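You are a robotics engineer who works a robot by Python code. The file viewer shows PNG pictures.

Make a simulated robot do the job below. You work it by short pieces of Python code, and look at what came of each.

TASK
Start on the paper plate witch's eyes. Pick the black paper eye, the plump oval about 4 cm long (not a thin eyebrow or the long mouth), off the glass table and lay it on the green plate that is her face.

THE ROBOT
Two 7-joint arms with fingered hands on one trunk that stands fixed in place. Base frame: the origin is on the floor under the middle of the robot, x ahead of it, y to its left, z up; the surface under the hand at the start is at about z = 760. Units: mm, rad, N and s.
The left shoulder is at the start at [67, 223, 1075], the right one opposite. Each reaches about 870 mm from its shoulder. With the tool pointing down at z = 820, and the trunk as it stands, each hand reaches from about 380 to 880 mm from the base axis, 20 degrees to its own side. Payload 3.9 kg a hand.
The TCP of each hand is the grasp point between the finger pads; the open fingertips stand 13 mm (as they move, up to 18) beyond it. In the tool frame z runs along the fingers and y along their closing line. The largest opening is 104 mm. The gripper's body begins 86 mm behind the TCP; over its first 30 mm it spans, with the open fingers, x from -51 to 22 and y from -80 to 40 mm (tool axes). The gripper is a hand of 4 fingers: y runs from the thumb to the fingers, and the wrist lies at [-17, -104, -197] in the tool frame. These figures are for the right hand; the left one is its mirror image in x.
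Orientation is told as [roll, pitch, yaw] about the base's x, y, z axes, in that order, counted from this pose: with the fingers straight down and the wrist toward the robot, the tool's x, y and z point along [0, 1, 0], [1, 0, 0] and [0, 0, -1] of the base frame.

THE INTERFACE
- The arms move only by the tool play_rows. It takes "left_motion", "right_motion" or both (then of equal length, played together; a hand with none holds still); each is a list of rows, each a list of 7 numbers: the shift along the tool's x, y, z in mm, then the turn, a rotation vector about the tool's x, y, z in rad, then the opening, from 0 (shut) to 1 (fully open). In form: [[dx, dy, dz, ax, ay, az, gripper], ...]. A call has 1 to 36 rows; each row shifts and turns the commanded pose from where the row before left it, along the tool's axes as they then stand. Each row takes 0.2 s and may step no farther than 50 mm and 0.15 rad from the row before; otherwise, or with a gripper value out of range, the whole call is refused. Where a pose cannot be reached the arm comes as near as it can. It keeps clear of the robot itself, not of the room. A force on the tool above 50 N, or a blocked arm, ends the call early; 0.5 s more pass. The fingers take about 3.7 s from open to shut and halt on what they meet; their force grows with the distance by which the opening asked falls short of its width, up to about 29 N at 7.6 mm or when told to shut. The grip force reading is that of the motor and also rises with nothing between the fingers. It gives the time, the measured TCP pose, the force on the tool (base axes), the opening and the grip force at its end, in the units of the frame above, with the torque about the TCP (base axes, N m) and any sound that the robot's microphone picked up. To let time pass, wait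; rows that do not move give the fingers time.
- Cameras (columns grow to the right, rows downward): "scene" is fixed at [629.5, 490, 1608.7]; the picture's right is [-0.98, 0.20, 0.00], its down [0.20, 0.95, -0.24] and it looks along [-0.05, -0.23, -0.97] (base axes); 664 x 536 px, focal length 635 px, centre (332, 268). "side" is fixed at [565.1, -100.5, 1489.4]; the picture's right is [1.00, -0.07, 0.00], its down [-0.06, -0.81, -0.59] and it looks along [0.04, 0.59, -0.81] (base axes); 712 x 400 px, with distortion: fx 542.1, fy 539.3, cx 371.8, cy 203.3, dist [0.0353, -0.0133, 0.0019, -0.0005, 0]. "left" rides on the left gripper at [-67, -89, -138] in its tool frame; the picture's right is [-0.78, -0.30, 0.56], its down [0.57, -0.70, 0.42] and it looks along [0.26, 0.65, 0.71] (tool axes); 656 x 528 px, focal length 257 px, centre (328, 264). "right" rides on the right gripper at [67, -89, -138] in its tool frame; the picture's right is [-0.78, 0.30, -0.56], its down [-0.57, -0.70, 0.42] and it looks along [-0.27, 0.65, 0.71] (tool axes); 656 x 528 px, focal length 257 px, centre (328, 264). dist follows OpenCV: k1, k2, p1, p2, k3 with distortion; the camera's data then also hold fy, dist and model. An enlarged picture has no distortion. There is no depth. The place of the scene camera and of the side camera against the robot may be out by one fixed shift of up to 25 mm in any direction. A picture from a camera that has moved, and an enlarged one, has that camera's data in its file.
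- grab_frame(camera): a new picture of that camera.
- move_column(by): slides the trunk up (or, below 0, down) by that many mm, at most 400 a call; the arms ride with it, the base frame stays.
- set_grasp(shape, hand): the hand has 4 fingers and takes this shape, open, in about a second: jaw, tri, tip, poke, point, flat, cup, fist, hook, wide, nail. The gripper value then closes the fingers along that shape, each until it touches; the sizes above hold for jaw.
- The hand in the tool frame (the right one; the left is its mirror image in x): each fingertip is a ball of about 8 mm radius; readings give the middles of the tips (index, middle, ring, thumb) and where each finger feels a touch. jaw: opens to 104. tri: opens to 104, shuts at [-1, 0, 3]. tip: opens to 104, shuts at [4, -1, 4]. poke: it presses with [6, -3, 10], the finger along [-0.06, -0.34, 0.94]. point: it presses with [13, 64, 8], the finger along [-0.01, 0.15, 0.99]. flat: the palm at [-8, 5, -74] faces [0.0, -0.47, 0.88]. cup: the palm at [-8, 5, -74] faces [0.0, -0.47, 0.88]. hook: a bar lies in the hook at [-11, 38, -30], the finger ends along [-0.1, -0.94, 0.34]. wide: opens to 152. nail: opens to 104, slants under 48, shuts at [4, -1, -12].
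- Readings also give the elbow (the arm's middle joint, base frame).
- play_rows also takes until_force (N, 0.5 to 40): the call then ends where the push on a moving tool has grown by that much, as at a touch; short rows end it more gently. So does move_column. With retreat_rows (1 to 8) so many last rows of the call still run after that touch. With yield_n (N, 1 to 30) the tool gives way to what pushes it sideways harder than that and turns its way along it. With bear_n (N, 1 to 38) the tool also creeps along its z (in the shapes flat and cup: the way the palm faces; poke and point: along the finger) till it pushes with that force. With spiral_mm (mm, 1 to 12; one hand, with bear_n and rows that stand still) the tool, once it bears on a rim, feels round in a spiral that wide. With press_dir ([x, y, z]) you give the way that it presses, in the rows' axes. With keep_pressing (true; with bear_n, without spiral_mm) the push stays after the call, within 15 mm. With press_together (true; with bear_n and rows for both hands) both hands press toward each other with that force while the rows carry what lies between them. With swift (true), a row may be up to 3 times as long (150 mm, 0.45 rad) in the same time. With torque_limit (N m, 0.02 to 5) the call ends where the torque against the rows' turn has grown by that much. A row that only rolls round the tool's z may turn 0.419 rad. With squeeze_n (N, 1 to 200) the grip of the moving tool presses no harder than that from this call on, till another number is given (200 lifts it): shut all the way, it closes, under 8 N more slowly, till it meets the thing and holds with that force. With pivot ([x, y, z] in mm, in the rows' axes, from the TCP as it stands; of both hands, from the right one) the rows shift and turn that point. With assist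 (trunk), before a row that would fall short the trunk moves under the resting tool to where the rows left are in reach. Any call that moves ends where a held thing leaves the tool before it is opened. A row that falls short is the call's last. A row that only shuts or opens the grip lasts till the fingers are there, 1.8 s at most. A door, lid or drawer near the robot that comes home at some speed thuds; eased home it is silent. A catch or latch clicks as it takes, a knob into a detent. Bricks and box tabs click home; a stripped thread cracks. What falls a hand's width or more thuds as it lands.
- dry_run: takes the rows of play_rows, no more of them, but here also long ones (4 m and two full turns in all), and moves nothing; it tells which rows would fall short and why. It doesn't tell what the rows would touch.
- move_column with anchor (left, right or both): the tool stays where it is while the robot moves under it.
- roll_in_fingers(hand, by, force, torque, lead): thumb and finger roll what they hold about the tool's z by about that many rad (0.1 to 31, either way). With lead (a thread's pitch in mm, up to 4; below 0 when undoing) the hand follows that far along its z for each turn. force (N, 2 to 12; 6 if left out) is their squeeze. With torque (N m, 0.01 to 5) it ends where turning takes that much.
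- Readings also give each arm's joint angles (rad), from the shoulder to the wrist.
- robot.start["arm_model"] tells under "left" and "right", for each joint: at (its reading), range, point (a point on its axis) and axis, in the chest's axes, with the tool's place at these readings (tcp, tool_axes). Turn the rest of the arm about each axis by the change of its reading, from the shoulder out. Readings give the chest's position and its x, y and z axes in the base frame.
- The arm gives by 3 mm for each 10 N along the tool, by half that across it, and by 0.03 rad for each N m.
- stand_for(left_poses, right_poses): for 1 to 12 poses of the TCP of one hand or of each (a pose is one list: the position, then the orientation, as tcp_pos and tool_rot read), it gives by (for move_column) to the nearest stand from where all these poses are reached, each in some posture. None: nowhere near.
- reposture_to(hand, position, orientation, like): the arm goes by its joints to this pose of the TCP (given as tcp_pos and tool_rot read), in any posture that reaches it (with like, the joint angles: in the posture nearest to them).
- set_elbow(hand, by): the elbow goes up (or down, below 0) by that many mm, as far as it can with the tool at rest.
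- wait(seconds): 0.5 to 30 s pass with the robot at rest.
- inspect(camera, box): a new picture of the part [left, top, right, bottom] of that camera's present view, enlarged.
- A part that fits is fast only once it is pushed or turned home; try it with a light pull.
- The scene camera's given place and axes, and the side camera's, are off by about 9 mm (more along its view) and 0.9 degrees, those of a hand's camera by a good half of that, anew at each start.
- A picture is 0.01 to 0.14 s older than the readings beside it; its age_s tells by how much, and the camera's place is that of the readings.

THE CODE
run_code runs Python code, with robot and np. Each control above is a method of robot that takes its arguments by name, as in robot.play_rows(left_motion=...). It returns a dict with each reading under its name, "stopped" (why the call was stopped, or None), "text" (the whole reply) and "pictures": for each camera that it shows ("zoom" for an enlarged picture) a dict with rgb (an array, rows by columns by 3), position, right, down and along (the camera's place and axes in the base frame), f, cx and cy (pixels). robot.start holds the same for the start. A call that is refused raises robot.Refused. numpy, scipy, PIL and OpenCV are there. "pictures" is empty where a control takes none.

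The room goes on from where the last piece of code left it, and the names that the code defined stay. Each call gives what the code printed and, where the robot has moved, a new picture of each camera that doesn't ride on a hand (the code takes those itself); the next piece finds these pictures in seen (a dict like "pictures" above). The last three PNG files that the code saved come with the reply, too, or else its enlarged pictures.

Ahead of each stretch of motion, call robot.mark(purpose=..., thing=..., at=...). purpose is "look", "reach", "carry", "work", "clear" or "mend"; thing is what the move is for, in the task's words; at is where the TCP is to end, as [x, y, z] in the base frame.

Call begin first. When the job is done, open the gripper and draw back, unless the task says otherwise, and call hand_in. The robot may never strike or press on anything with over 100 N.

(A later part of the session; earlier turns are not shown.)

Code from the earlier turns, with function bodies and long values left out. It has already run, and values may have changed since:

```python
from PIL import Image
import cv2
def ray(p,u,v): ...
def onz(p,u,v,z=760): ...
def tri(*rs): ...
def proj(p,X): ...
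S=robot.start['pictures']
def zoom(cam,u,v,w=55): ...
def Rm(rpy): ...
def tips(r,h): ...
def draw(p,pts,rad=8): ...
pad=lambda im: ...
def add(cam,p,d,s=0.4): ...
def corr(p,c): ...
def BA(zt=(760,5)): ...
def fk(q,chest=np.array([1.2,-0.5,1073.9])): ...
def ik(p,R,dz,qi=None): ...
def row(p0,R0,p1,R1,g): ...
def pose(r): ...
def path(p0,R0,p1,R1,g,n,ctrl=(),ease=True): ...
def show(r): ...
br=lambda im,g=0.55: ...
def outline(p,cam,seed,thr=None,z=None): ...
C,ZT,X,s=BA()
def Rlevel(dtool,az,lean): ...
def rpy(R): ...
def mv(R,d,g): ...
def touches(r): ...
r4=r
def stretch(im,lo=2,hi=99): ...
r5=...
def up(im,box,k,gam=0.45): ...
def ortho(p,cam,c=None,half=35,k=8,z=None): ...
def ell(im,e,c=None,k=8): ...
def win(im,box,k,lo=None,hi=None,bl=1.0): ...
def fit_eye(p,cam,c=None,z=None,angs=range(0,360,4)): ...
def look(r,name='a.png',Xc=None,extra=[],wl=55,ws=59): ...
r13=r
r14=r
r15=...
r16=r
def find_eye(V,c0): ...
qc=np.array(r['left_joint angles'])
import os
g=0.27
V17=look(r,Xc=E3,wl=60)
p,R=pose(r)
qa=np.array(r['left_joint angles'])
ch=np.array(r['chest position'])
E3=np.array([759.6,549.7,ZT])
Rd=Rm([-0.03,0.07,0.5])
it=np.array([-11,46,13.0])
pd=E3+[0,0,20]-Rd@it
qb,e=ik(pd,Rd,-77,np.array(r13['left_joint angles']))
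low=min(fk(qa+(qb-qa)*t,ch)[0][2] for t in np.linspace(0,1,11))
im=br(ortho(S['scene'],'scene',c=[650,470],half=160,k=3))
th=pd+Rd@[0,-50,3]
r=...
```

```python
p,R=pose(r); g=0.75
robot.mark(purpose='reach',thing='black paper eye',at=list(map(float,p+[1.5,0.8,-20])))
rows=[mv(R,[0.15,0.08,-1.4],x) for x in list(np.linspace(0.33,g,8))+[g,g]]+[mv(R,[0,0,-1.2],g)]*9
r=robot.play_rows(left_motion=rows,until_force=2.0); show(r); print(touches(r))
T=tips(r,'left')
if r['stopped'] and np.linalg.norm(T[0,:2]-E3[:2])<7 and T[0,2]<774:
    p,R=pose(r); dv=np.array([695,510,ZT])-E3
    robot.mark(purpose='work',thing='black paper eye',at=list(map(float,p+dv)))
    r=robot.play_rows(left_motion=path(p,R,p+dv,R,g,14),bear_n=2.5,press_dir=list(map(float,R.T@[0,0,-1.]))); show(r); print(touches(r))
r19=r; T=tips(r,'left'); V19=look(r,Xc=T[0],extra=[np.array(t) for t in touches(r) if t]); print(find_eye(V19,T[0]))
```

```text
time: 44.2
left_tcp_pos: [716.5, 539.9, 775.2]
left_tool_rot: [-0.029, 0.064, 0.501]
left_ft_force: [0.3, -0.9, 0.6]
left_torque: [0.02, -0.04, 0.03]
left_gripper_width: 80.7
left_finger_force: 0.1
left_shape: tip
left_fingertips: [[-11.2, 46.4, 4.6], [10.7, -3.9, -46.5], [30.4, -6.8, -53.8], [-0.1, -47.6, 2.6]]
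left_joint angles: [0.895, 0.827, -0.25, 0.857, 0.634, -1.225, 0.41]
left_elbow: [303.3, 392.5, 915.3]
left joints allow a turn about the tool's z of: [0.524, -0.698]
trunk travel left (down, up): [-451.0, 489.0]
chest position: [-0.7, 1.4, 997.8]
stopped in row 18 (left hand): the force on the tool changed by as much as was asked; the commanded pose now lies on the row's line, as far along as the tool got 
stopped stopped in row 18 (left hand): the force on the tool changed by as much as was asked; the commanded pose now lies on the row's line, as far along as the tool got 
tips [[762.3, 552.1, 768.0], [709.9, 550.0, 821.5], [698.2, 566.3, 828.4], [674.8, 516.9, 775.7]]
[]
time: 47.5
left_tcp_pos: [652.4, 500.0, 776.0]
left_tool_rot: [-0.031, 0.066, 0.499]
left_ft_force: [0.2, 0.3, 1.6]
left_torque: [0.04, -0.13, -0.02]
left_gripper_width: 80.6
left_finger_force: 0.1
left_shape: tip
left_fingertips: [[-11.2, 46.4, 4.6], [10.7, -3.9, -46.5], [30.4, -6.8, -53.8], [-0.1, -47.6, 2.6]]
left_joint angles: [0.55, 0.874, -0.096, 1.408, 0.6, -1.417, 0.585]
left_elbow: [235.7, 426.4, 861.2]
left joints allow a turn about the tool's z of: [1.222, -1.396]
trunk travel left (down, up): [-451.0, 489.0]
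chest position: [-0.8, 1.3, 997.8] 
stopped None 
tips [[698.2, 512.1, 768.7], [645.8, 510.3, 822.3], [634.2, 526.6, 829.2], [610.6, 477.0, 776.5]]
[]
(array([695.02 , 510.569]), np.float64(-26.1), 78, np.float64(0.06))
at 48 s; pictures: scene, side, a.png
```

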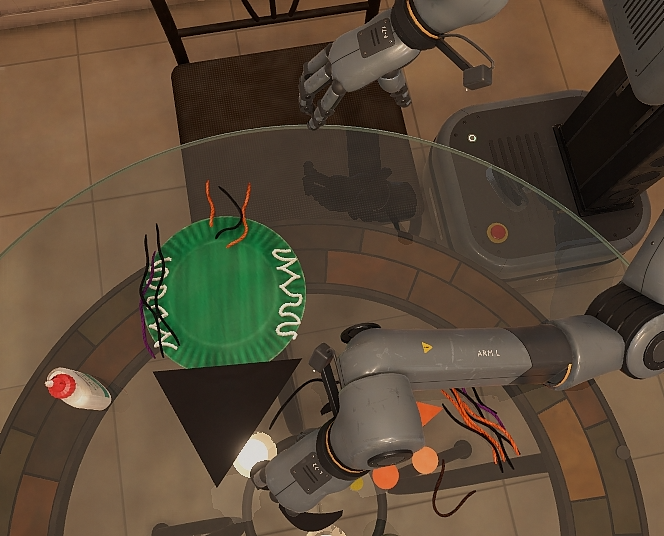

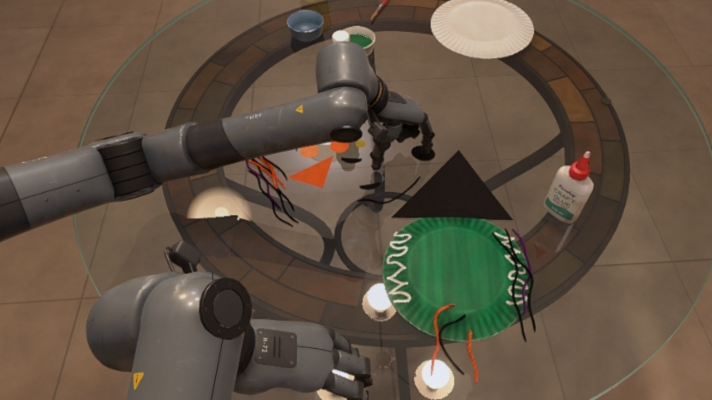

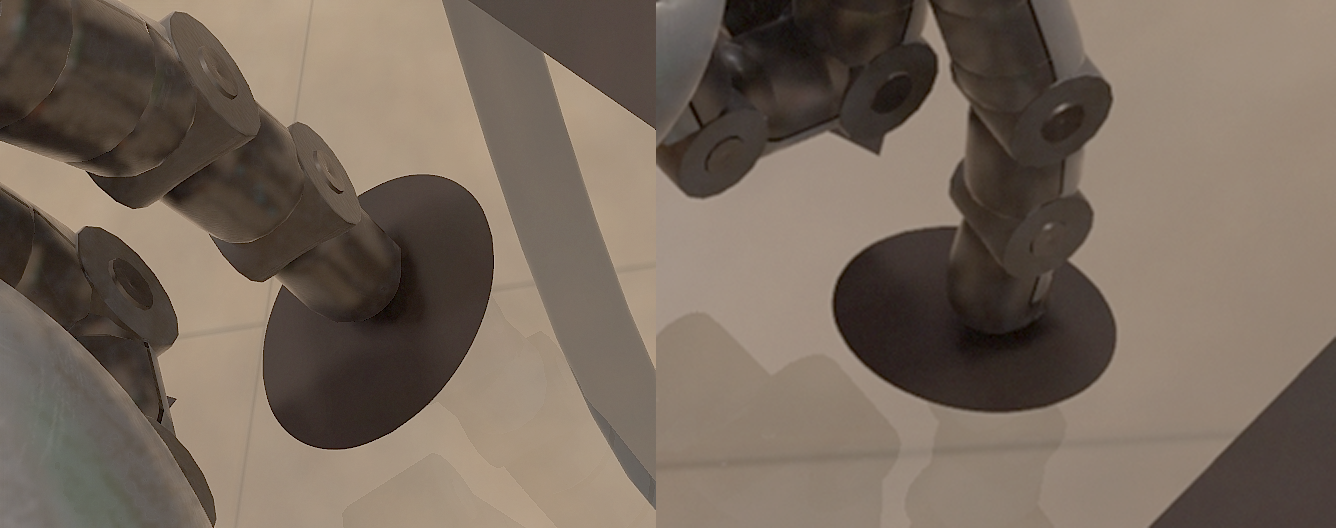

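```python
E4=np.array([695.0,510.6,ZT]); p,R=pose(r); g=0.2
Rv=Rm([-0.025,0.006,-0.2]); pv=E4+[0,0,6]-Rv@np.array([-4.5,-1.5,13])
rows=[mv(R,[0,0,4],0.75)]*2+path(p+[0,0,8],R,pv,Rv,lambda t:max(g,0.75-0.65*t),12,ctrl=[(p+pv)/2+[0,0,14]])
d=robot.dry_run(left_motion=rows+[mv(Rv,[0,0,-10],g)]); q,e=ik(pv,Rv,-76,np.array(r['left_joint angles'])); print(d['text'],q,e)
if 'every row' in d['text'] and q[3]>0.6:
    robot.mark(purpose='reach',thing='black paper eye',at=list(map(float,pv-[0,0,6])))
    r=robot.play_rows(left_motion=rows); show(r); r20=r
    T=tips(r,'left'); V20=look(r,extra=[np.r_[t[:2],ZT] for t in T[[0,3]]]); print(find_eye(V20,E4))
```

```text
every row is in reach
left fingertips at the last pose, as now bent (base frame): [[740.0, 494.0, 761.0], [696.0, 527.0, 812.0], [697.0, 546.0, 820.0], [650.0, 524.0, 764.0]] [ 0.831  0.859 -0.061  0.919  0.998 -1.29  -0.403] 0.0010919649107294384
time: 50.8
left_tcp_pos: [698.2, 514.2, 777.0]
left_tool_rot: [-0.029, 0.009, -0.197]
left_ft_force: [0.2, -0.1, 0.4]
left_torque: [0.0, -0.03, -0.01]
left_gripper_width: 20.5
left_finger_force: 0.1
left_shape: tip
left_fingertips: [[-8.6, 15.6, 3.8], [10.7, -2.9, -46.6], [30.4, -6.8, -53.8], [-0.3, -19.8, 3.2]]
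left_joint angles: [0.829, 0.887, -0.12, 0.923, 1.051, -1.265, -0.38]
left_elbow: [283.4, 411.1, 917.2]
left joints allow a turn about the tool's z of: [0.175, -1.745]
trunk travel left (down, up): [-451.0, 489.0]
chest position: [-0.5, 1.6, 997.8] 
stopped None 
tips [[711.8, 502.6, 773.3], [698.1, 526.5, 823.3], [698.3, 546.8, 830.0], [678.7, 517.7, 774.0]]
(array([693.847, 510.296]), np.float64(-25.8), 70, np.float64(0.1))
at 51 s; pictures: scene, side, a.png
```

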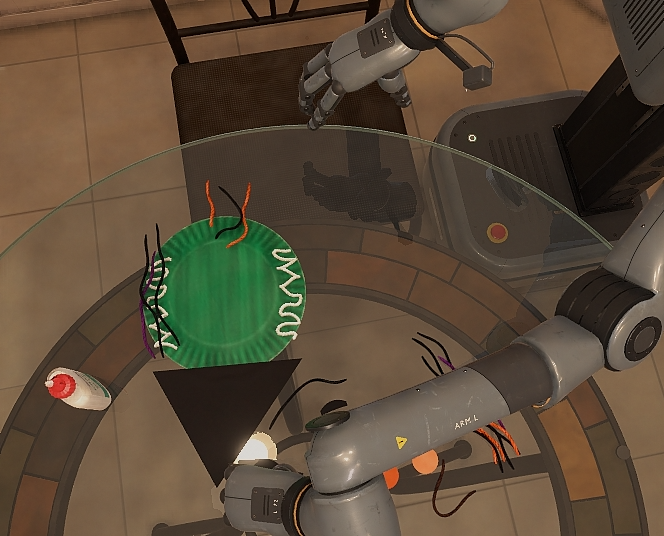

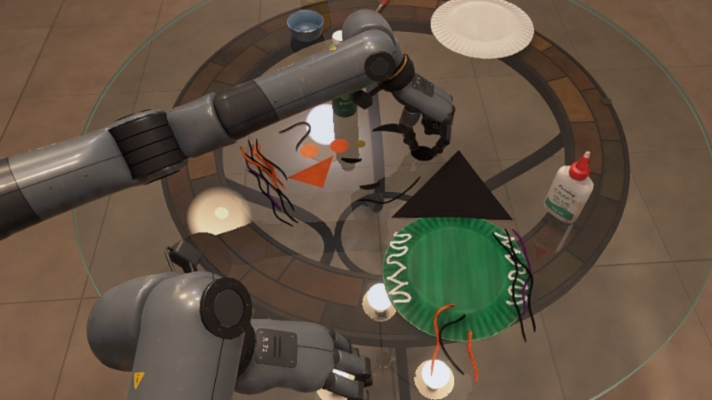

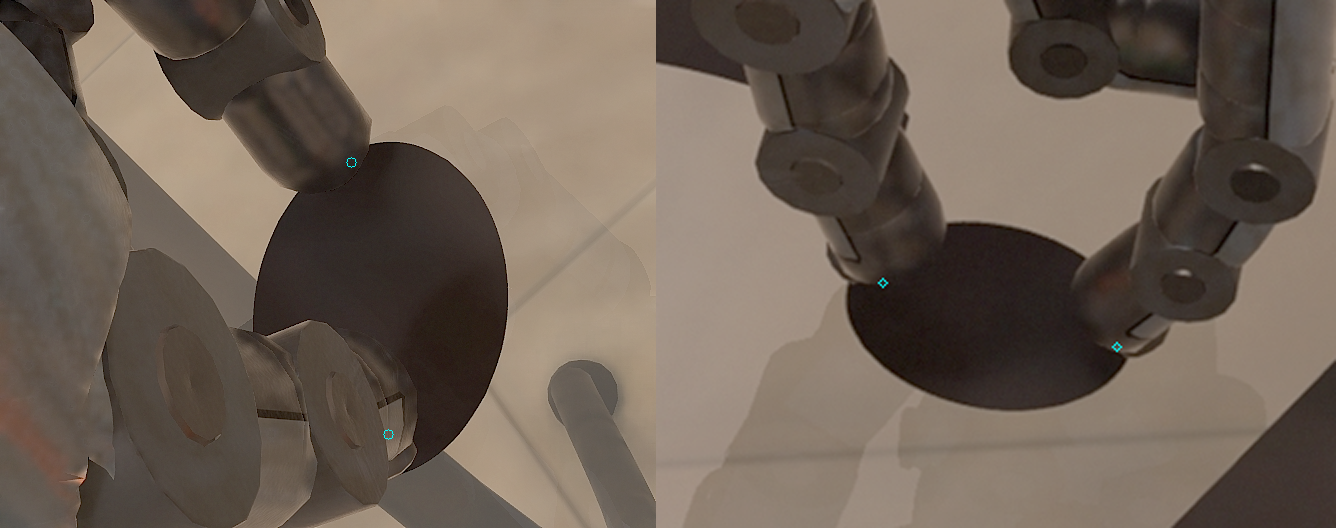

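```python
E4=np.array([693.85,510.3,ZT]); p,R=pose(r)
robot.mark(purpose='work',thing='black paper eye',at=list(map(float,p+[-1.3,0,-4])))
rows=[mv(R,[-1.3,0.1,-1],g)]+[[0,0,0,0,0,0,g]]*6
r=robot.play_rows(left_motion=rows,bear_n=4,keep_pressing=True,squeeze_n=7); show(r); print(touches(r)); r21=r
V21=look(r,extra=[np.array(t) for t in touches(r) if t]); print(find_eye(V21,E4))
```

```text
time: 52.7
left_tcp_pos: [694.5, 514.6, 771.8]
left_tool_rot: [-0.024, 0.007, -0.196]
left_ft_force: [-0.5, 0.5, 1.6]
left_mean force: [-0.02, -0.12, 2.69]
left_still pressing with: 4
left_torque: [-0.03, 0.02, -0.01]
left_gripper_width: 23.6
left_finger_force: 7.4
left_shape: tip
left_fingertips: [[-7.6, 12.0, 1.4], [11.1, -3.0, -47.7], [29.3, -7.1, -55.7], [-0.9, -13.4, 1.1]]
left_touch: [-, -, -, [-4.9, -17.5, 11.6]]
left_joint angles: [0.813, 0.885, -0.117, 0.935, 1.051, -1.26, -0.377]
left_elbow: [281.3, 413.0, 911.4]
left joints allow a turn about the tool's z of: [0.175, -1.745]
trunk travel left (down, up): [-451.0, 489.0]
chest position: [-0.8, 1.4, 997.8] 
stopped None 
tips [[704.8, 504.8, 770.5], [694.3, 527.1, 819.2], [693.9, 545.9, 826.8], [681.2, 516.3, 770.8]]
[None, None, None, [676.2, 512.9, 760.4]]
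(array([697.797, 508.103]), np.float64(-25.0), 67, np.float64(0.07))
at 53 s; pictures: scene, side, a.png
```

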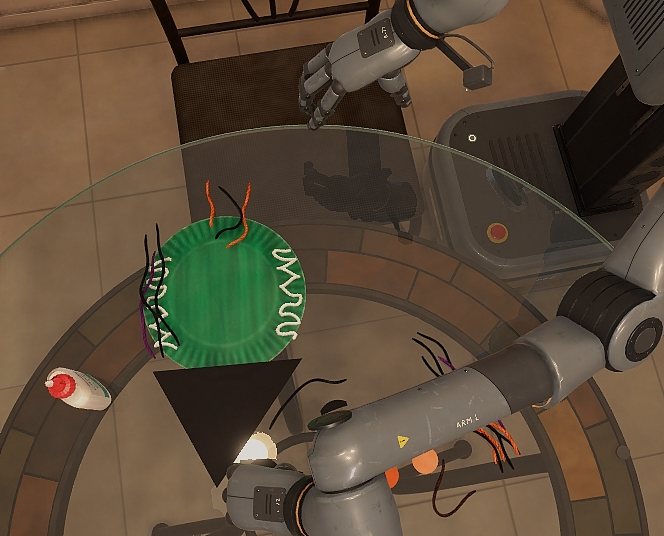

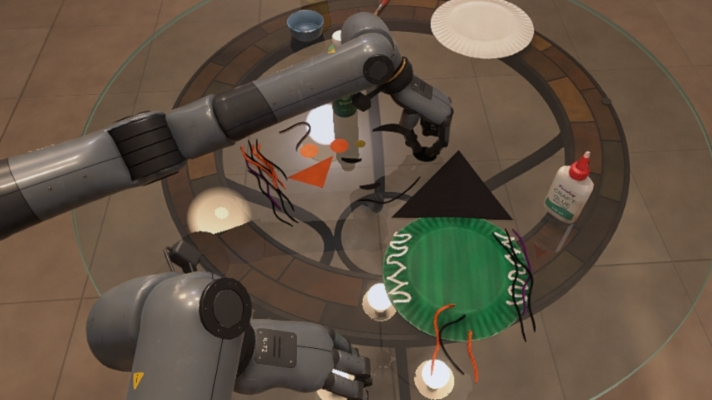

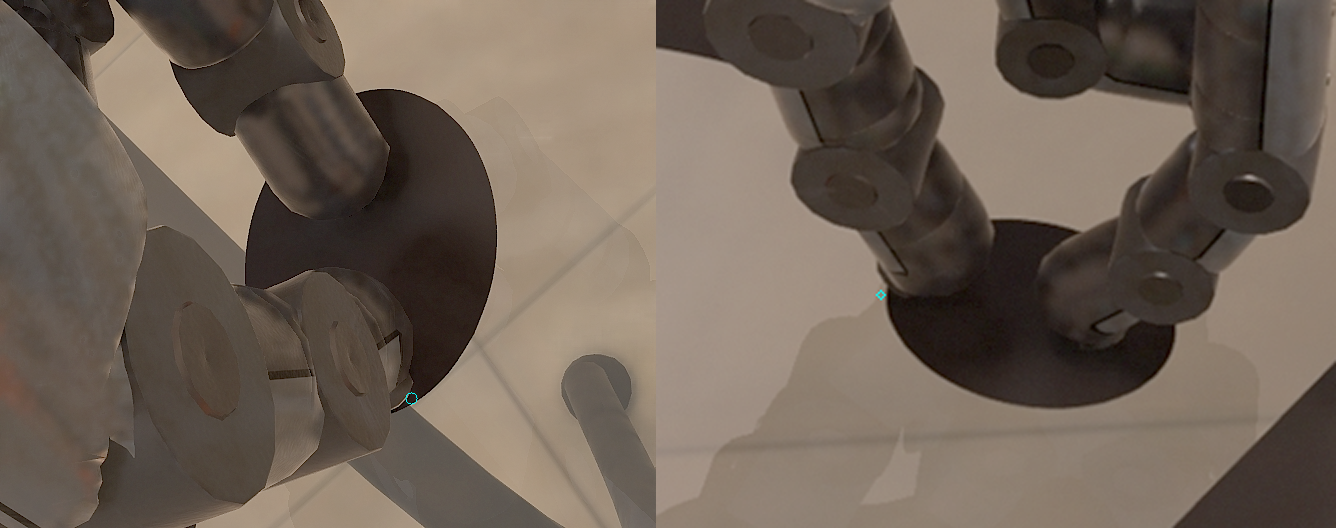

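```python
r=robot.wait(seconds=0.5); show(r); print(touches(r)); r22=r
V22=look(r,extra=[np.array(t) for t in touches(r) if t]); print(find_eye(V22,E4+[4,-2,0]))
```

```text
time: 53.4
left_tcp_pos: [696.1, 513.3, 772.5]
left_tool_rot: [-0.024, 0.006, -0.196]
left_ft_force: [2.5, -0.1, 5.6]
left_mean force: [0.73, -0.26, 3.97]
left_still pressing with: 4
left_torque: [0.02, 0.14, 0.01]
left_gripper_width: 22.0
left_finger_force: 0.0
left_shape: tip
left_fingertips: [[-8.1, 16.9, 4.1], [11.2, -2.4, -47.0], [29.9, -7.4, -54.1], [-0.4, -19.6, 3.5]]
left_touch: [-, -, -, [-3.2, -23.7, 12.7]]
left_joint angles: [0.817, 0.885, -0.117, 0.934, 1.049, -1.26, -0.377]
left_elbow: [281.0, 413.0, 911.8]
trunk travel left (down, up): [-451.0, 489.0]
chest position: [-1.4, 0.4, 996.7] 
stopped None 
tips [[711.1, 502.0, 768.5], [696.4, 525.8, 819.2], [695.2, 545.3, 825.9], [676.8, 516.6, 769.1]]
[None, None, None, [672.1, 514.5, 760.0]]
(array([692.045, 509.086]), np.float64(-26.2), 69, np.float64(0.1))
at 53 s; pictures: scene, side, a.png
```

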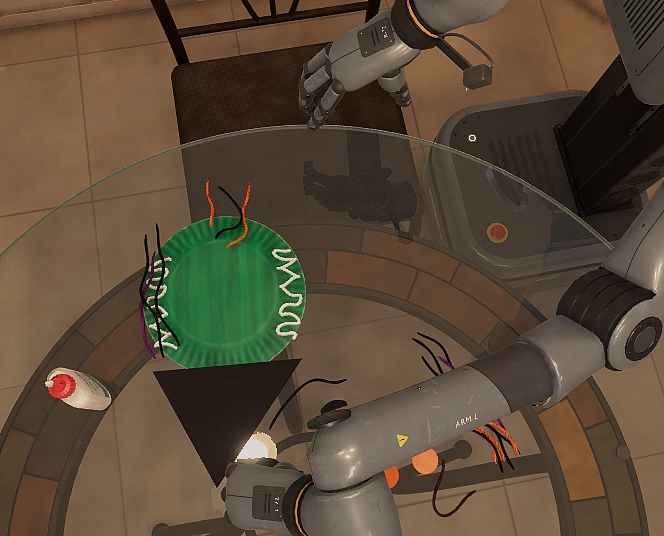

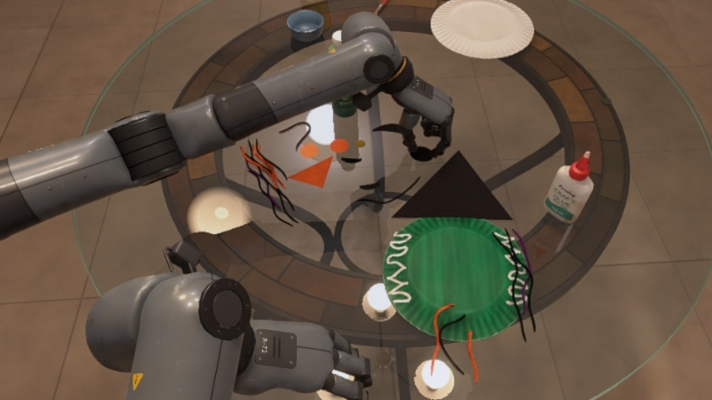

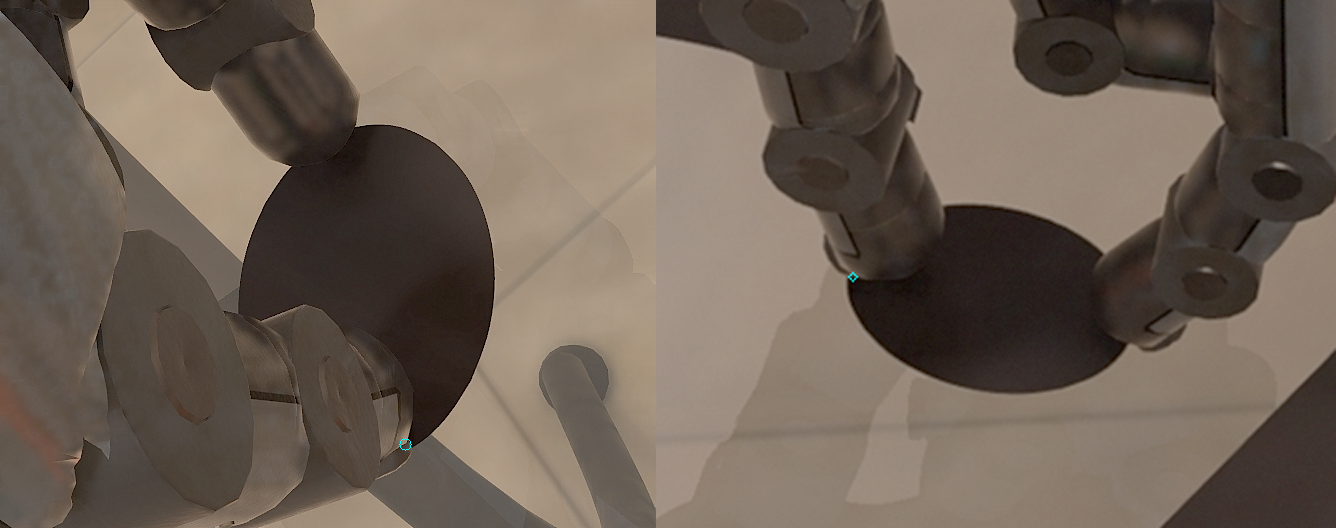

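```python
def cop(r):
    p,R=pose(r); F=R.T@np.array(r['left_ft_force']); M=R.T@np.array(r['left_torque'])*1000
    return 'Ftool',F.round(1),'cop y',round((M[0]+13*F[1])/F[2],1),'cop x',round((13*F[0]-M[1])/F[2],1)
print(cop(r22),cop(r16),cop(r4),cop(r5))
g=0.17
# a turn about +x of the tool carries +y toward +z (index down)
rows=[[0,0,0,0,0,0,g]]*2+[[0,0,0,0.008,0,0,g]]*2+[[0,0,0,0,0,0,g]]*3
r=robot.play_rows(left_motion=rows,pivot=[-2,-20,13],bear_n=7,keep_pressing=True,squeeze_n=1); show(r); print(touches(r),cop(r)); r23=r
V23=look(r,extra=[np.array(t) for t in touches(r) if t]); print(find_eye(V23,E4))
```

```text
('Ftool', array([ 0.3,  2.4, -5.6]), 'cop y', np.float64(-30.7), 'cop x', np.float64(-2.0)) ('Ftool', array([ 0.4, -1. , -4.3]), 'cop y', np.float64(13.4), 'cop x', np.float64(-2.7)) ('Ftool', array([-0.1,  0.2, -3.5]), 'cop y', np.float64(-28.0), 'cop x', np.float64(-3.4)) ('Ftool', array([ 1.4, -1.6, -6.3]), 'cop y', np.float64(19.1), 'cop x', np.float64(-7.8))
time: 55.0
left_tcp_pos: [696.6, 513.4, 772.0]
left_tool_rot: [-0.027, 0.015, -0.199]
left_ft_force: [0.4, 1.0, 7.2]
left_mean force: [0.46, 0.66, 7.31]
left_still pressing with: 7
left_torque: [-0.05, -0.08, 0.0]
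left_gripper_width: 19.7
left_finger_force: 0.9
left_shape: tip
left_fingertips: [[-7.7, 15.5, 3.8], [10.9, -2.7, -47.7], [29.6, -6.8, -55.5], [0.1, -16.9, 3.1]]
left_touch: [[-7.7, 15.5, 13.1], -, -, [-3.6, -19.4, 13.7]]
left_joint angles: [0.834, 0.881, -0.126, 0.909, 1.049, -1.264, -0.387]
left_elbow: [286.7, 410.4, 912.3]
left joints allow a turn about the tool's z of: [0.175, -1.745]
trunk travel left (down, up): [-451.0, 489.0]
chest position: [-1.8, 0.3, 996.6] 
stopped None 
tips [[710.2, 502.7, 768.2], [697.1, 525.7, 819.4], [696.9, 545.1, 826.8], [680.0, 516.8, 769.2]]
[[710.0, 502.5, 758.9], None, None, [676.6, 513.4, 758.7]] ('Ftool', array([ 0.9,  0.1, -7.2]), 'cop y', np.float64(12.1), 'cop x', np.float64(-6.1))
(array([690.598, 509.495]), np.float64(-24.1), 69, np.float64(0.05))
at 55 s; pictures: scene, side, a.png
```

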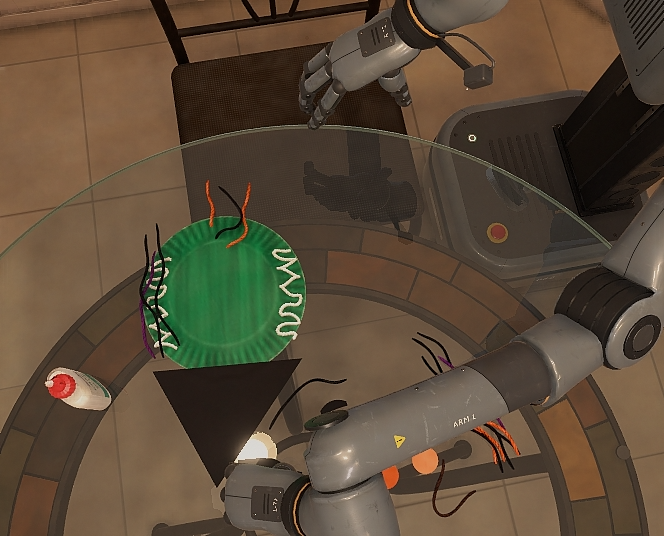

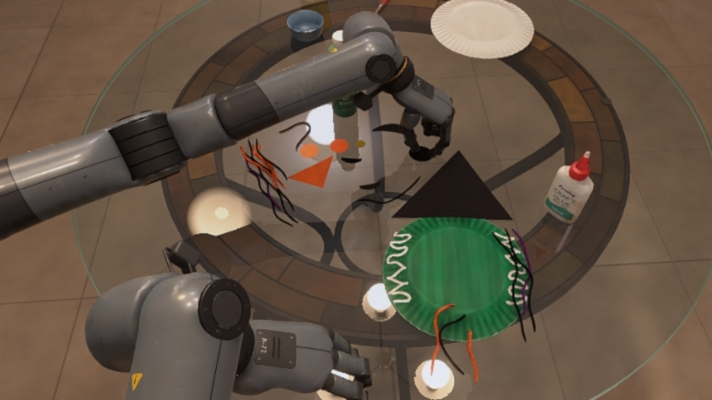

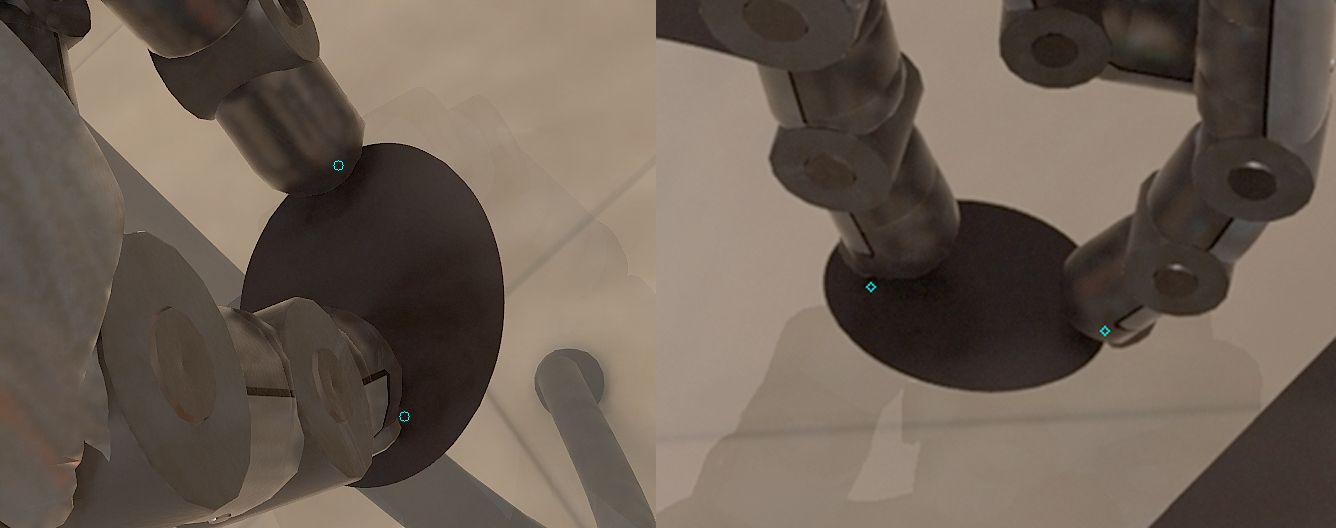

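```python
g=0.0
r=robot.play_rows(left_motion=[[0,0,0,0,0,0,0]]*2,bear_n=8,squeeze_n=12); show(r); print(touches(r),cop(r)); r24=r
V24=look(r,extra=[np.array(t) for t in touches(r) if t]); print(find_eye(V24,E4))
```

```text
time: 56.1
left_tcp_pos: [696.0, 513.8, 771.6]
left_tool_rot: [-0.026, 0.02, -0.199]
left_ft_force: [-1.3, -0.8, 6.6]
left_mean force: [-1.24, -0.13, 5.47]
left_torque: [-0.03, 0.09, 0.03]
left_gripper_width: 13.5
left_finger_force: 11.8
left_shape: tip
left_fingertips: [[-7.7, 7.3, 0.6], [11.1, -3.2, -55.7], [29.8, -5.6, -63.1], [0.0, -7.5, 0.4]]
left_touch: [-, -, -, [-4.1, -8.8, 10.3]]
left_joint angles: [0.833, 0.881, -0.129, 0.908, 1.047, -1.264, -0.387]
left_elbow: [286.4, 411.9, 913.0]
left joints allow a turn about the tool's z of: [0.175, -1.745]
trunk travel left (down, up): [-451.0, 489.0]
chest position: [-1.9, 0.3, 996.6] 
stopped None 
tips [[701.6, 504.8, 771.1], [696.4, 526.5, 827.0], [697.9, 545.5, 834.0], [688.6, 515.3, 771.4]]
[None, None, None, [686.3, 511.3, 761.6]] ('Ftool', array([-1.2, -1.2, -6.5]), 'cop y', np.float64(-10.0), 'cop x', np.float64(-4.9))
(array([698.605, 509.334]), np.float64(21.0), 35, np.float64(0.38))
at 56 s; pictures: scene, side, a.png
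```

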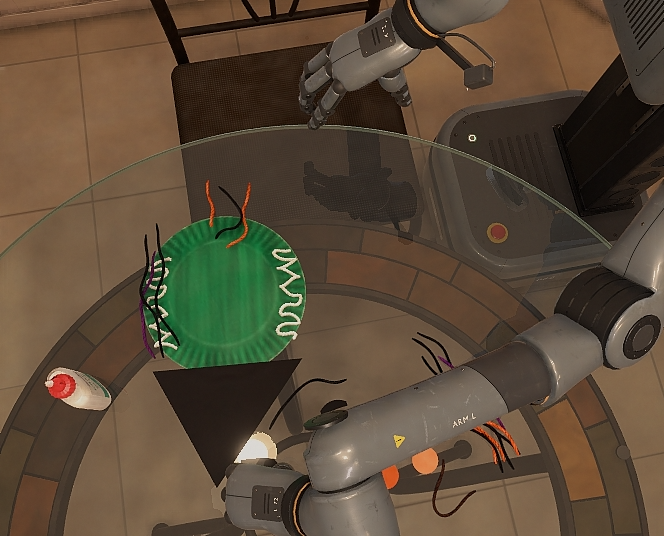

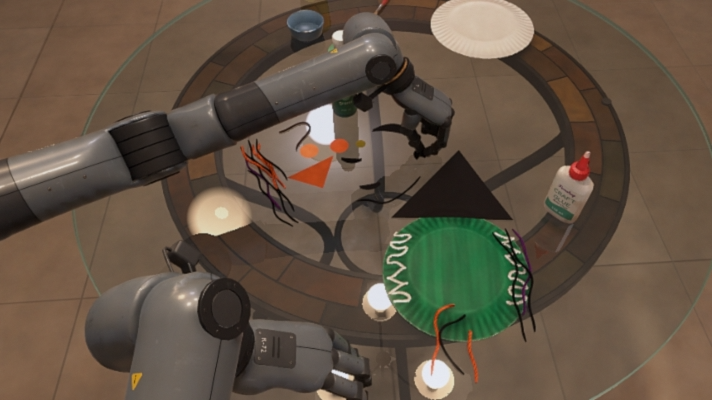

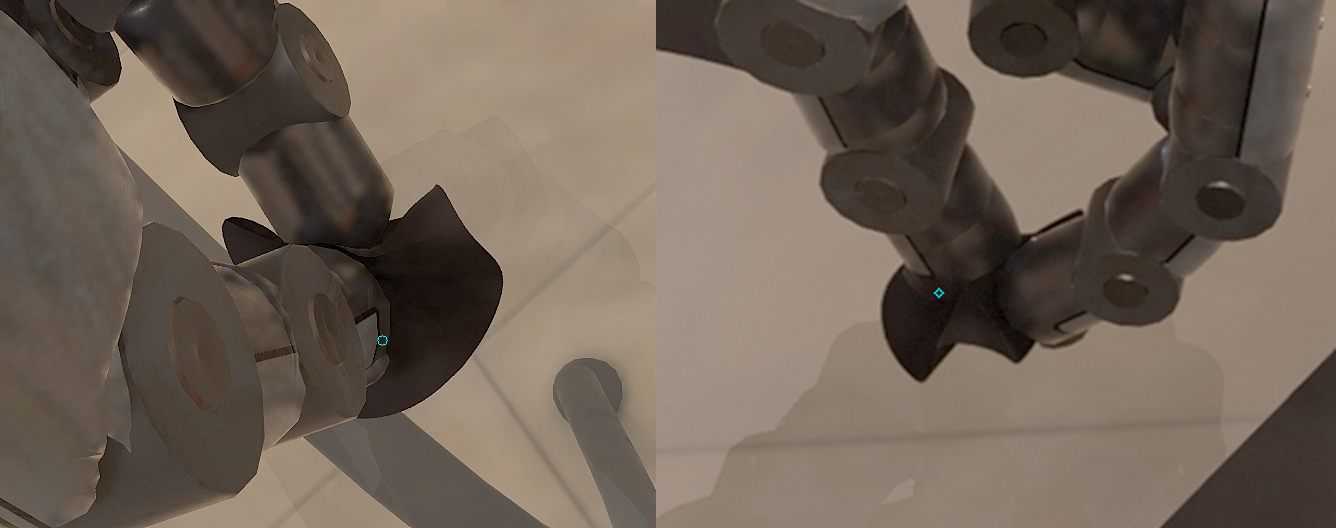

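```python
p,R=pose(r)
robot.mark(purpose='carry',thing='black paper eye',at=list(map(float,p+[0,0,34])))
r=robot.play_rows(left_motion=[mv(R,[0,0,d],0) for d in (3,4,6,8,8,5)]); show(r); print(touches(r)); r25=r
V25=look(r)
zA=zoom('scene',226,290,100); zB=zoom('side',457,275,125)
Lf=robot.grab_frame(camera='left')['pictures']['left']; Rf=robot.grab_frame(camera='right')['pictures']['right']
zC=zoom('right',*proj(corr(Rf,C['right']),[715,268,770]),100)
Image.fromarray(np.vstack([np.hstack([pad(br(zA['rgb'],.8)),pad(br(zC['rgb'],.8))]),np.hstack([pad(br(zB['rgb'],.8)),pad(Lf['rgb'])])])).save('b.png')
```

```text
time: 57.7
left_tcp_pos: [696.0, 514.6, 801.2]
left_tool_rot: [-0.026, 0.022, -0.197]
left_ft_force: [-0.8, 0.2, 0.2]
left_torque: [0.04, 0.01, 0.0]
left_gripper_width: 5.7
left_finger_force: 12.1
left_shape: tip
left_fingertips: [[-7.3, 5.8, 3.0], [11.1, -1.9, -57.4], [30.0, -5.0, -65.3], [0.7, -7.1, 1.6]]
left_joint angles: [0.871, 0.904, -0.126, 0.922, 1.047, -1.318, -0.368]
left_elbow: [288.1, 412.2, 924.7]
left joints allow a turn about the tool's z of: [0.175, -1.745]
trunk travel left (down, up): [-451.0, 489.0]
chest position: [-0.9, 0.9, 996.6] 
stopped None 
tips [[700.2, 506.2, 798.3], [697.8, 527.1, 858.3], [698.7, 546.4, 865.8], [689.1, 516.6, 799.7]]
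[]
at 58 s; pictures: scene, side, a.png, b.png
```

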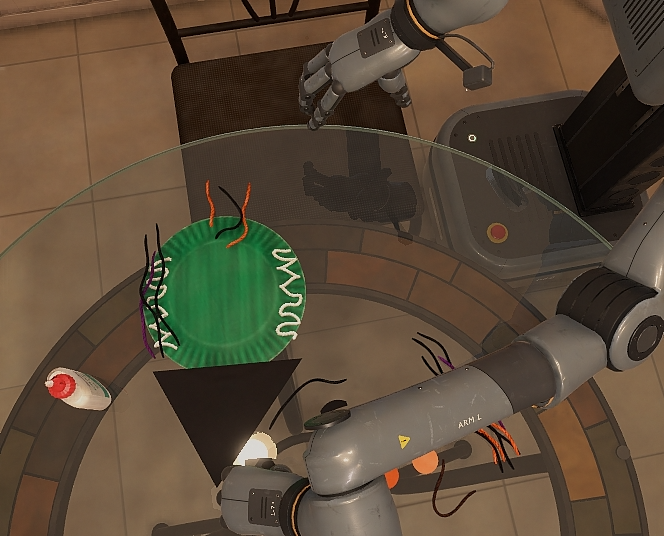

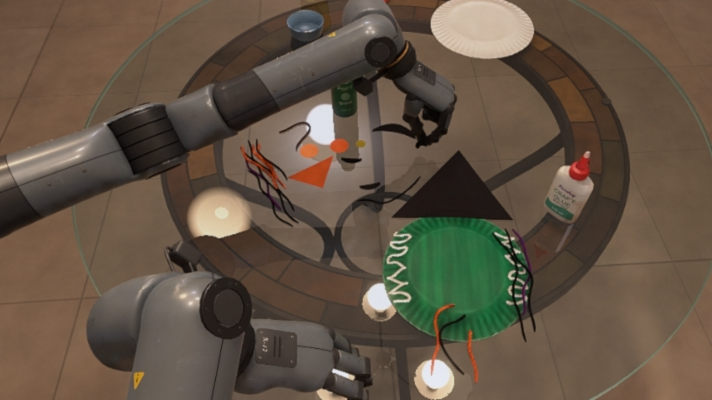

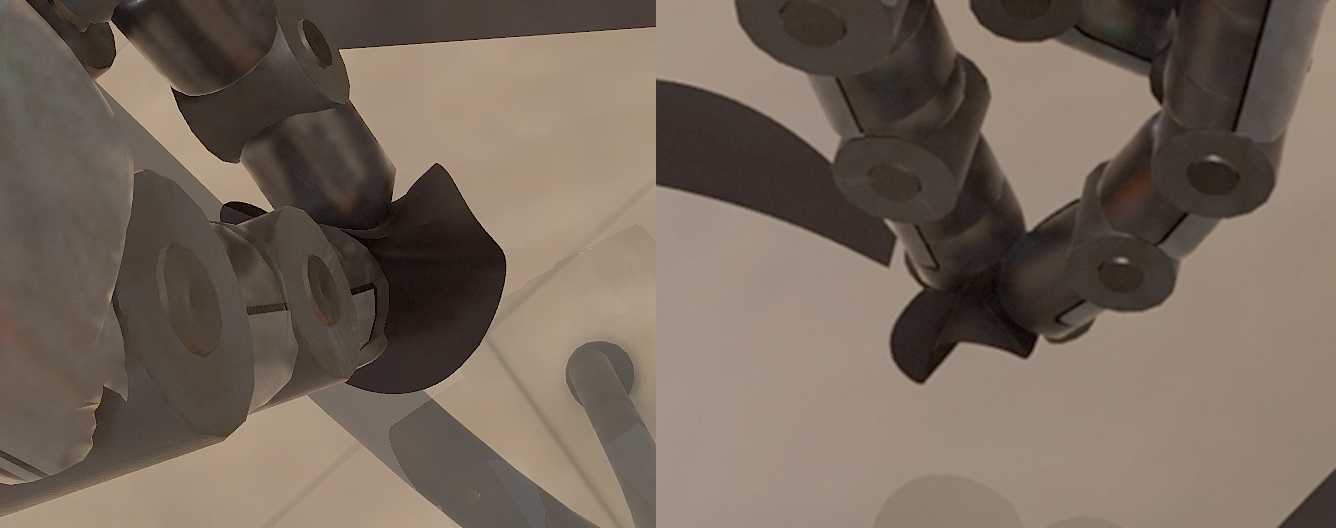

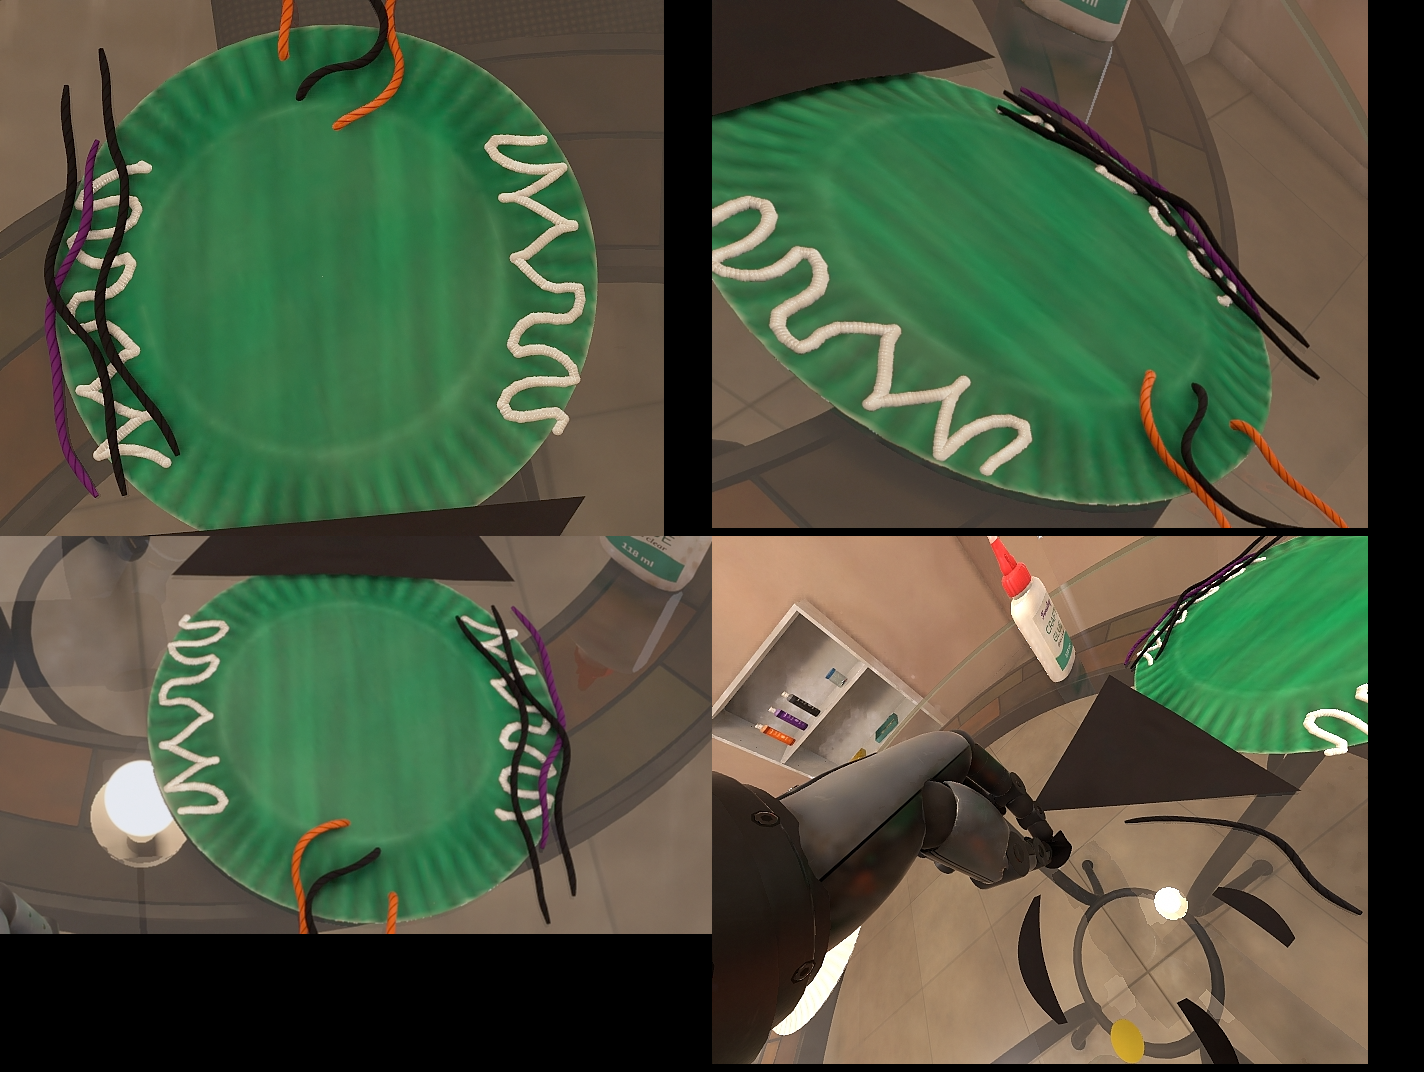

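```python
a_,b_,c_=corr(zA,C['scene']),corr(zB,C['side']),corr(zC,C['right'])
print('yarn end',tri(ray(a_,334,127),ray(b_,348,287),ray(c_,438,372)),tri(ray(a_,334,127),ray(b_,348,287)))
for z in (770,775,780):
    print(z,onz(a_,324,280,z),[onz(a_,*u,z)[:2].round() for u in ((140,285),(508,280),(325,102),(322,458))],onz(b_,352,71,z))
ims=[np.hstack([stretch(ortho(pp,cc,c=[715,270],half=110,k=2,z=z)) for pp,cc in ((zA,'scene'),(zB,'side'),(zC,'right'))]) for z in (774,)]
im=np.dstack([ims[0]]*3).copy()
for i in range(3): cv2.circle(im,(220+440*i,220),140,(255,0,0),1)
Image.fromarray(im).save('a.png')
```

```text
yarn end (array([700.455, 209.06 , 774.535]), [np.float64(0.2082114666377647), np.float64(0.6166410296897518), np.float64(0.6788559259485046)]) (array([700.495, 208.723, 773.87 ]), [np.float64(0.18089382079961497), np.float64(0.18089382079961627)])
770 [714.158 270.417 770.   ] [array([787., 259.]), array([641., 284.]), array([703., 196.]), array([725., 341.])] [723.766 340.221 770.   ]
775 [713.59  271.656 775.   ] [array([786., 260.]), array([641., 285.]), array([703., 198.]), array([724., 342.])] [722.641 336.997 775.   ]
780 [713.022 272.894 780.   ] [array([785., 262.]), array([641., 286.]), array([702., 200.]), array([724., 343.])] [721.517 333.773 780.   ]
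at 58 s; pictures: a.png
```

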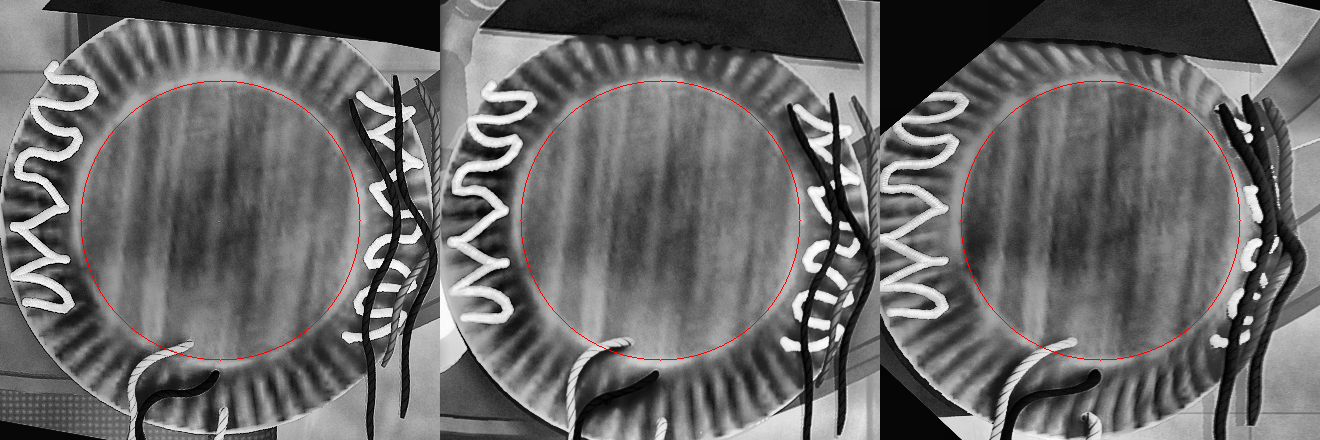

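```python
p,R=pose(r); Rp=Rm([0,0.015,0.12]); spot=np.array([691,292,772.]); pp_=spot+[0,0,6]-Rp@np.array([-4,-2,12.5])
rows=path(p,R,pp_,Rp,0,15,ctrl=[p+[0,-25,35],pp_+[0,10,50]])
d=robot.dry_run(left_motion=rows); print(d['text'])
if 'every row' in d['text']:
    robot.mark(purpose='carry',thing='black paper eye',at=list(map(float,pp_-[0,0,5])))
    r=robot.play_rows(left_motion=rows); show(r); r26=r
    V26=look(r,extra=[spot])
    zC=zoom('right',*proj(corr(robot.grab_frame(camera='right')['pictures']['right'],C['right']),spot+[0,0,8]),55); Image.fromarray(br(zC['rgb'],.7)).save('b.png')
```

```text
every row is in reach
left fingertips at the last pose, as now bent (base frame): [[698.0, 289.0, 787.0], [689.0, 307.0, 847.0], [684.0, 325.0, 854.0], [685.0, 295.0, 788.0]]
time: 61.0
left_tcp_pos: [691.6, 294.9, 789.4]
left_tool_rot: [0.002, 0.018, 0.118]
left_ft_force: [0.3, -0.3, 0.2]
left_torque: [-0.02, 0.0, 0.02]
left_gripper_width: 5.6
left_finger_force: 12.1
left_shape: tip
left_fingertips: [[-7.3, 5.8, 3.0], [11.1, -1.9, -57.4], [30.0, -5.0, -65.3], [0.7, -7.1, 1.6]]
left_joint angles: [0.686, 0.682, -0.316, 1.573, 0.546, -1.457, 0.548]
left_elbow: [277.2, 374.0, 848.0]
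left joints allow a turn about the tool's z of: [1.571, -1.745]
trunk travel left (down, up): [-451.0, 489.0]
chest position: [0.2, 0.5, 997.7] 
stopped None 
tips [[698.2, 288.3, 786.3], [689.4, 305.7, 846.8], [684.3, 324.1, 854.8], [684.4, 294.8, 787.9]]
at 61 s; pictures: scene, side, a.png, b.png
```

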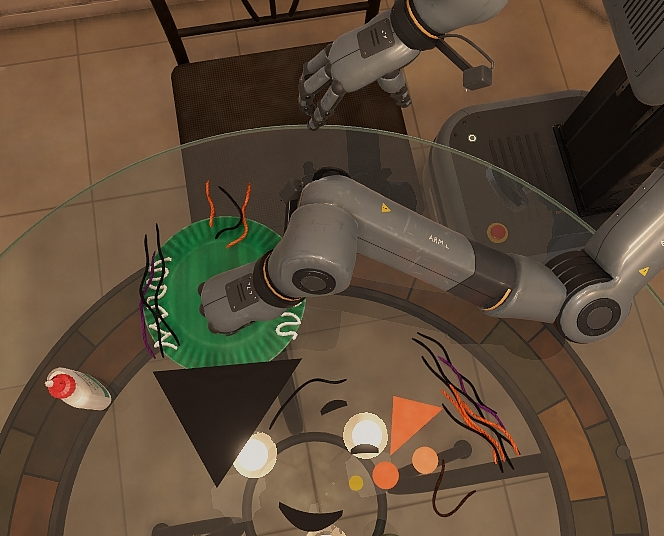

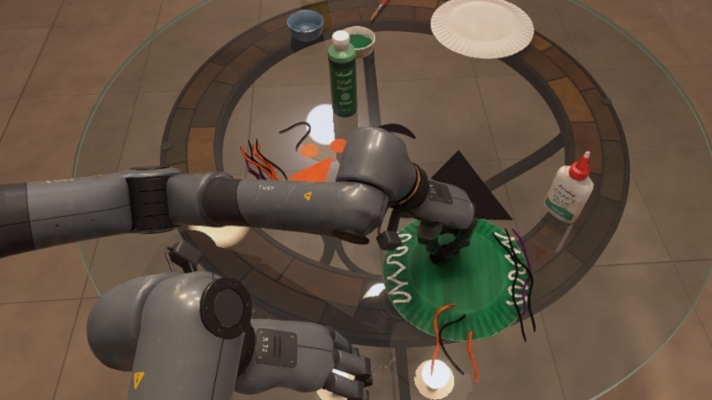

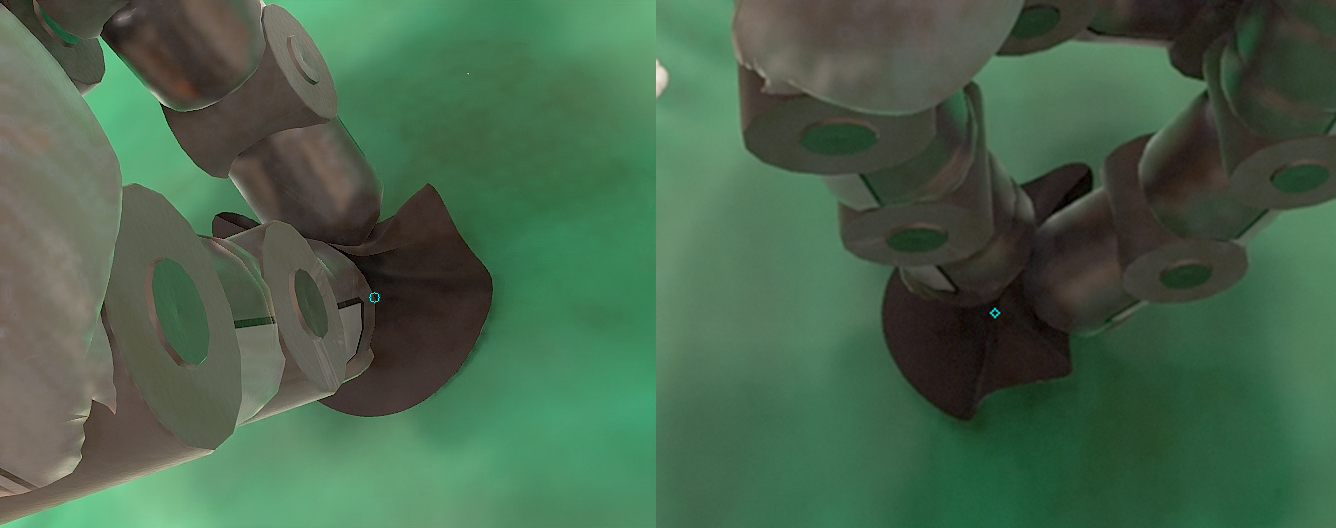

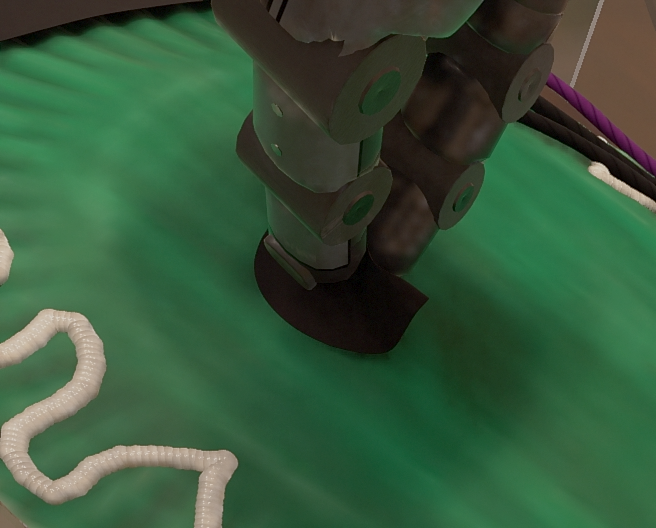

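```python
p,R=pose(r)
robot.mark(purpose='clear',thing='black paper eye',at=list(map(float,p-[0,0,1.5])))
rows=[mv(R,[0,0,-1.5],0)]+[[0,0,0,0,0,0,x] for x in (0.08,0.13,0.18,0.24,0.30,0.38)]; g=0.38
r=robot.play_rows(left_motion=rows); show(r); r27=r
V27=look(r,extra=[spot],wl=65)
zC=zoom('right',*proj(corr(robot.grab_frame(camera='right')['pictures']['right'],C['right']),spot+[0,0,8]),55); Image.fromarray(br(zC['rgb'],.7)).save('b.png')
```

```text
time: 63.8
left_tcp_pos: [692.3, 295.7, 788.4]
left_tool_rot: [0.003, 0.018, 0.118]
left_ft_force: [0.4, -0.3, 0.2]
left_mean force: [-0.05, -0.06, -0.03]
left_torque: [-0.04, 0.01, 0.0]
left_gripper_width: 36.7
left_finger_force: 0.1
left_shape: tip
left_fingertips: [[-8.6, 25.9, 4.8], [11.5, -2.8, -45.5], [29.9, -6.9, -54.1], [1.8, -28.3, 3.1]]
left_joint angles: [0.684, 0.682, -0.316, 1.573, 0.545, -1.454, 0.548]
left_elbow: [275.2, 371.7, 849.5]
left joints allow a turn about the tool's z of: [1.571, -1.745]
trunk travel left (down, up): [-451.0, 489.0]
chest position: [0.1, 0.5, 997.7] 
stopped None 
tips [[718.9, 290.2, 783.1], [689.0, 306.8, 834.0], [682.9, 324.5, 842.7], [663.9, 294.2, 785.8]]
at 64 s; pictures: scene, side, a.png, b.png
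```

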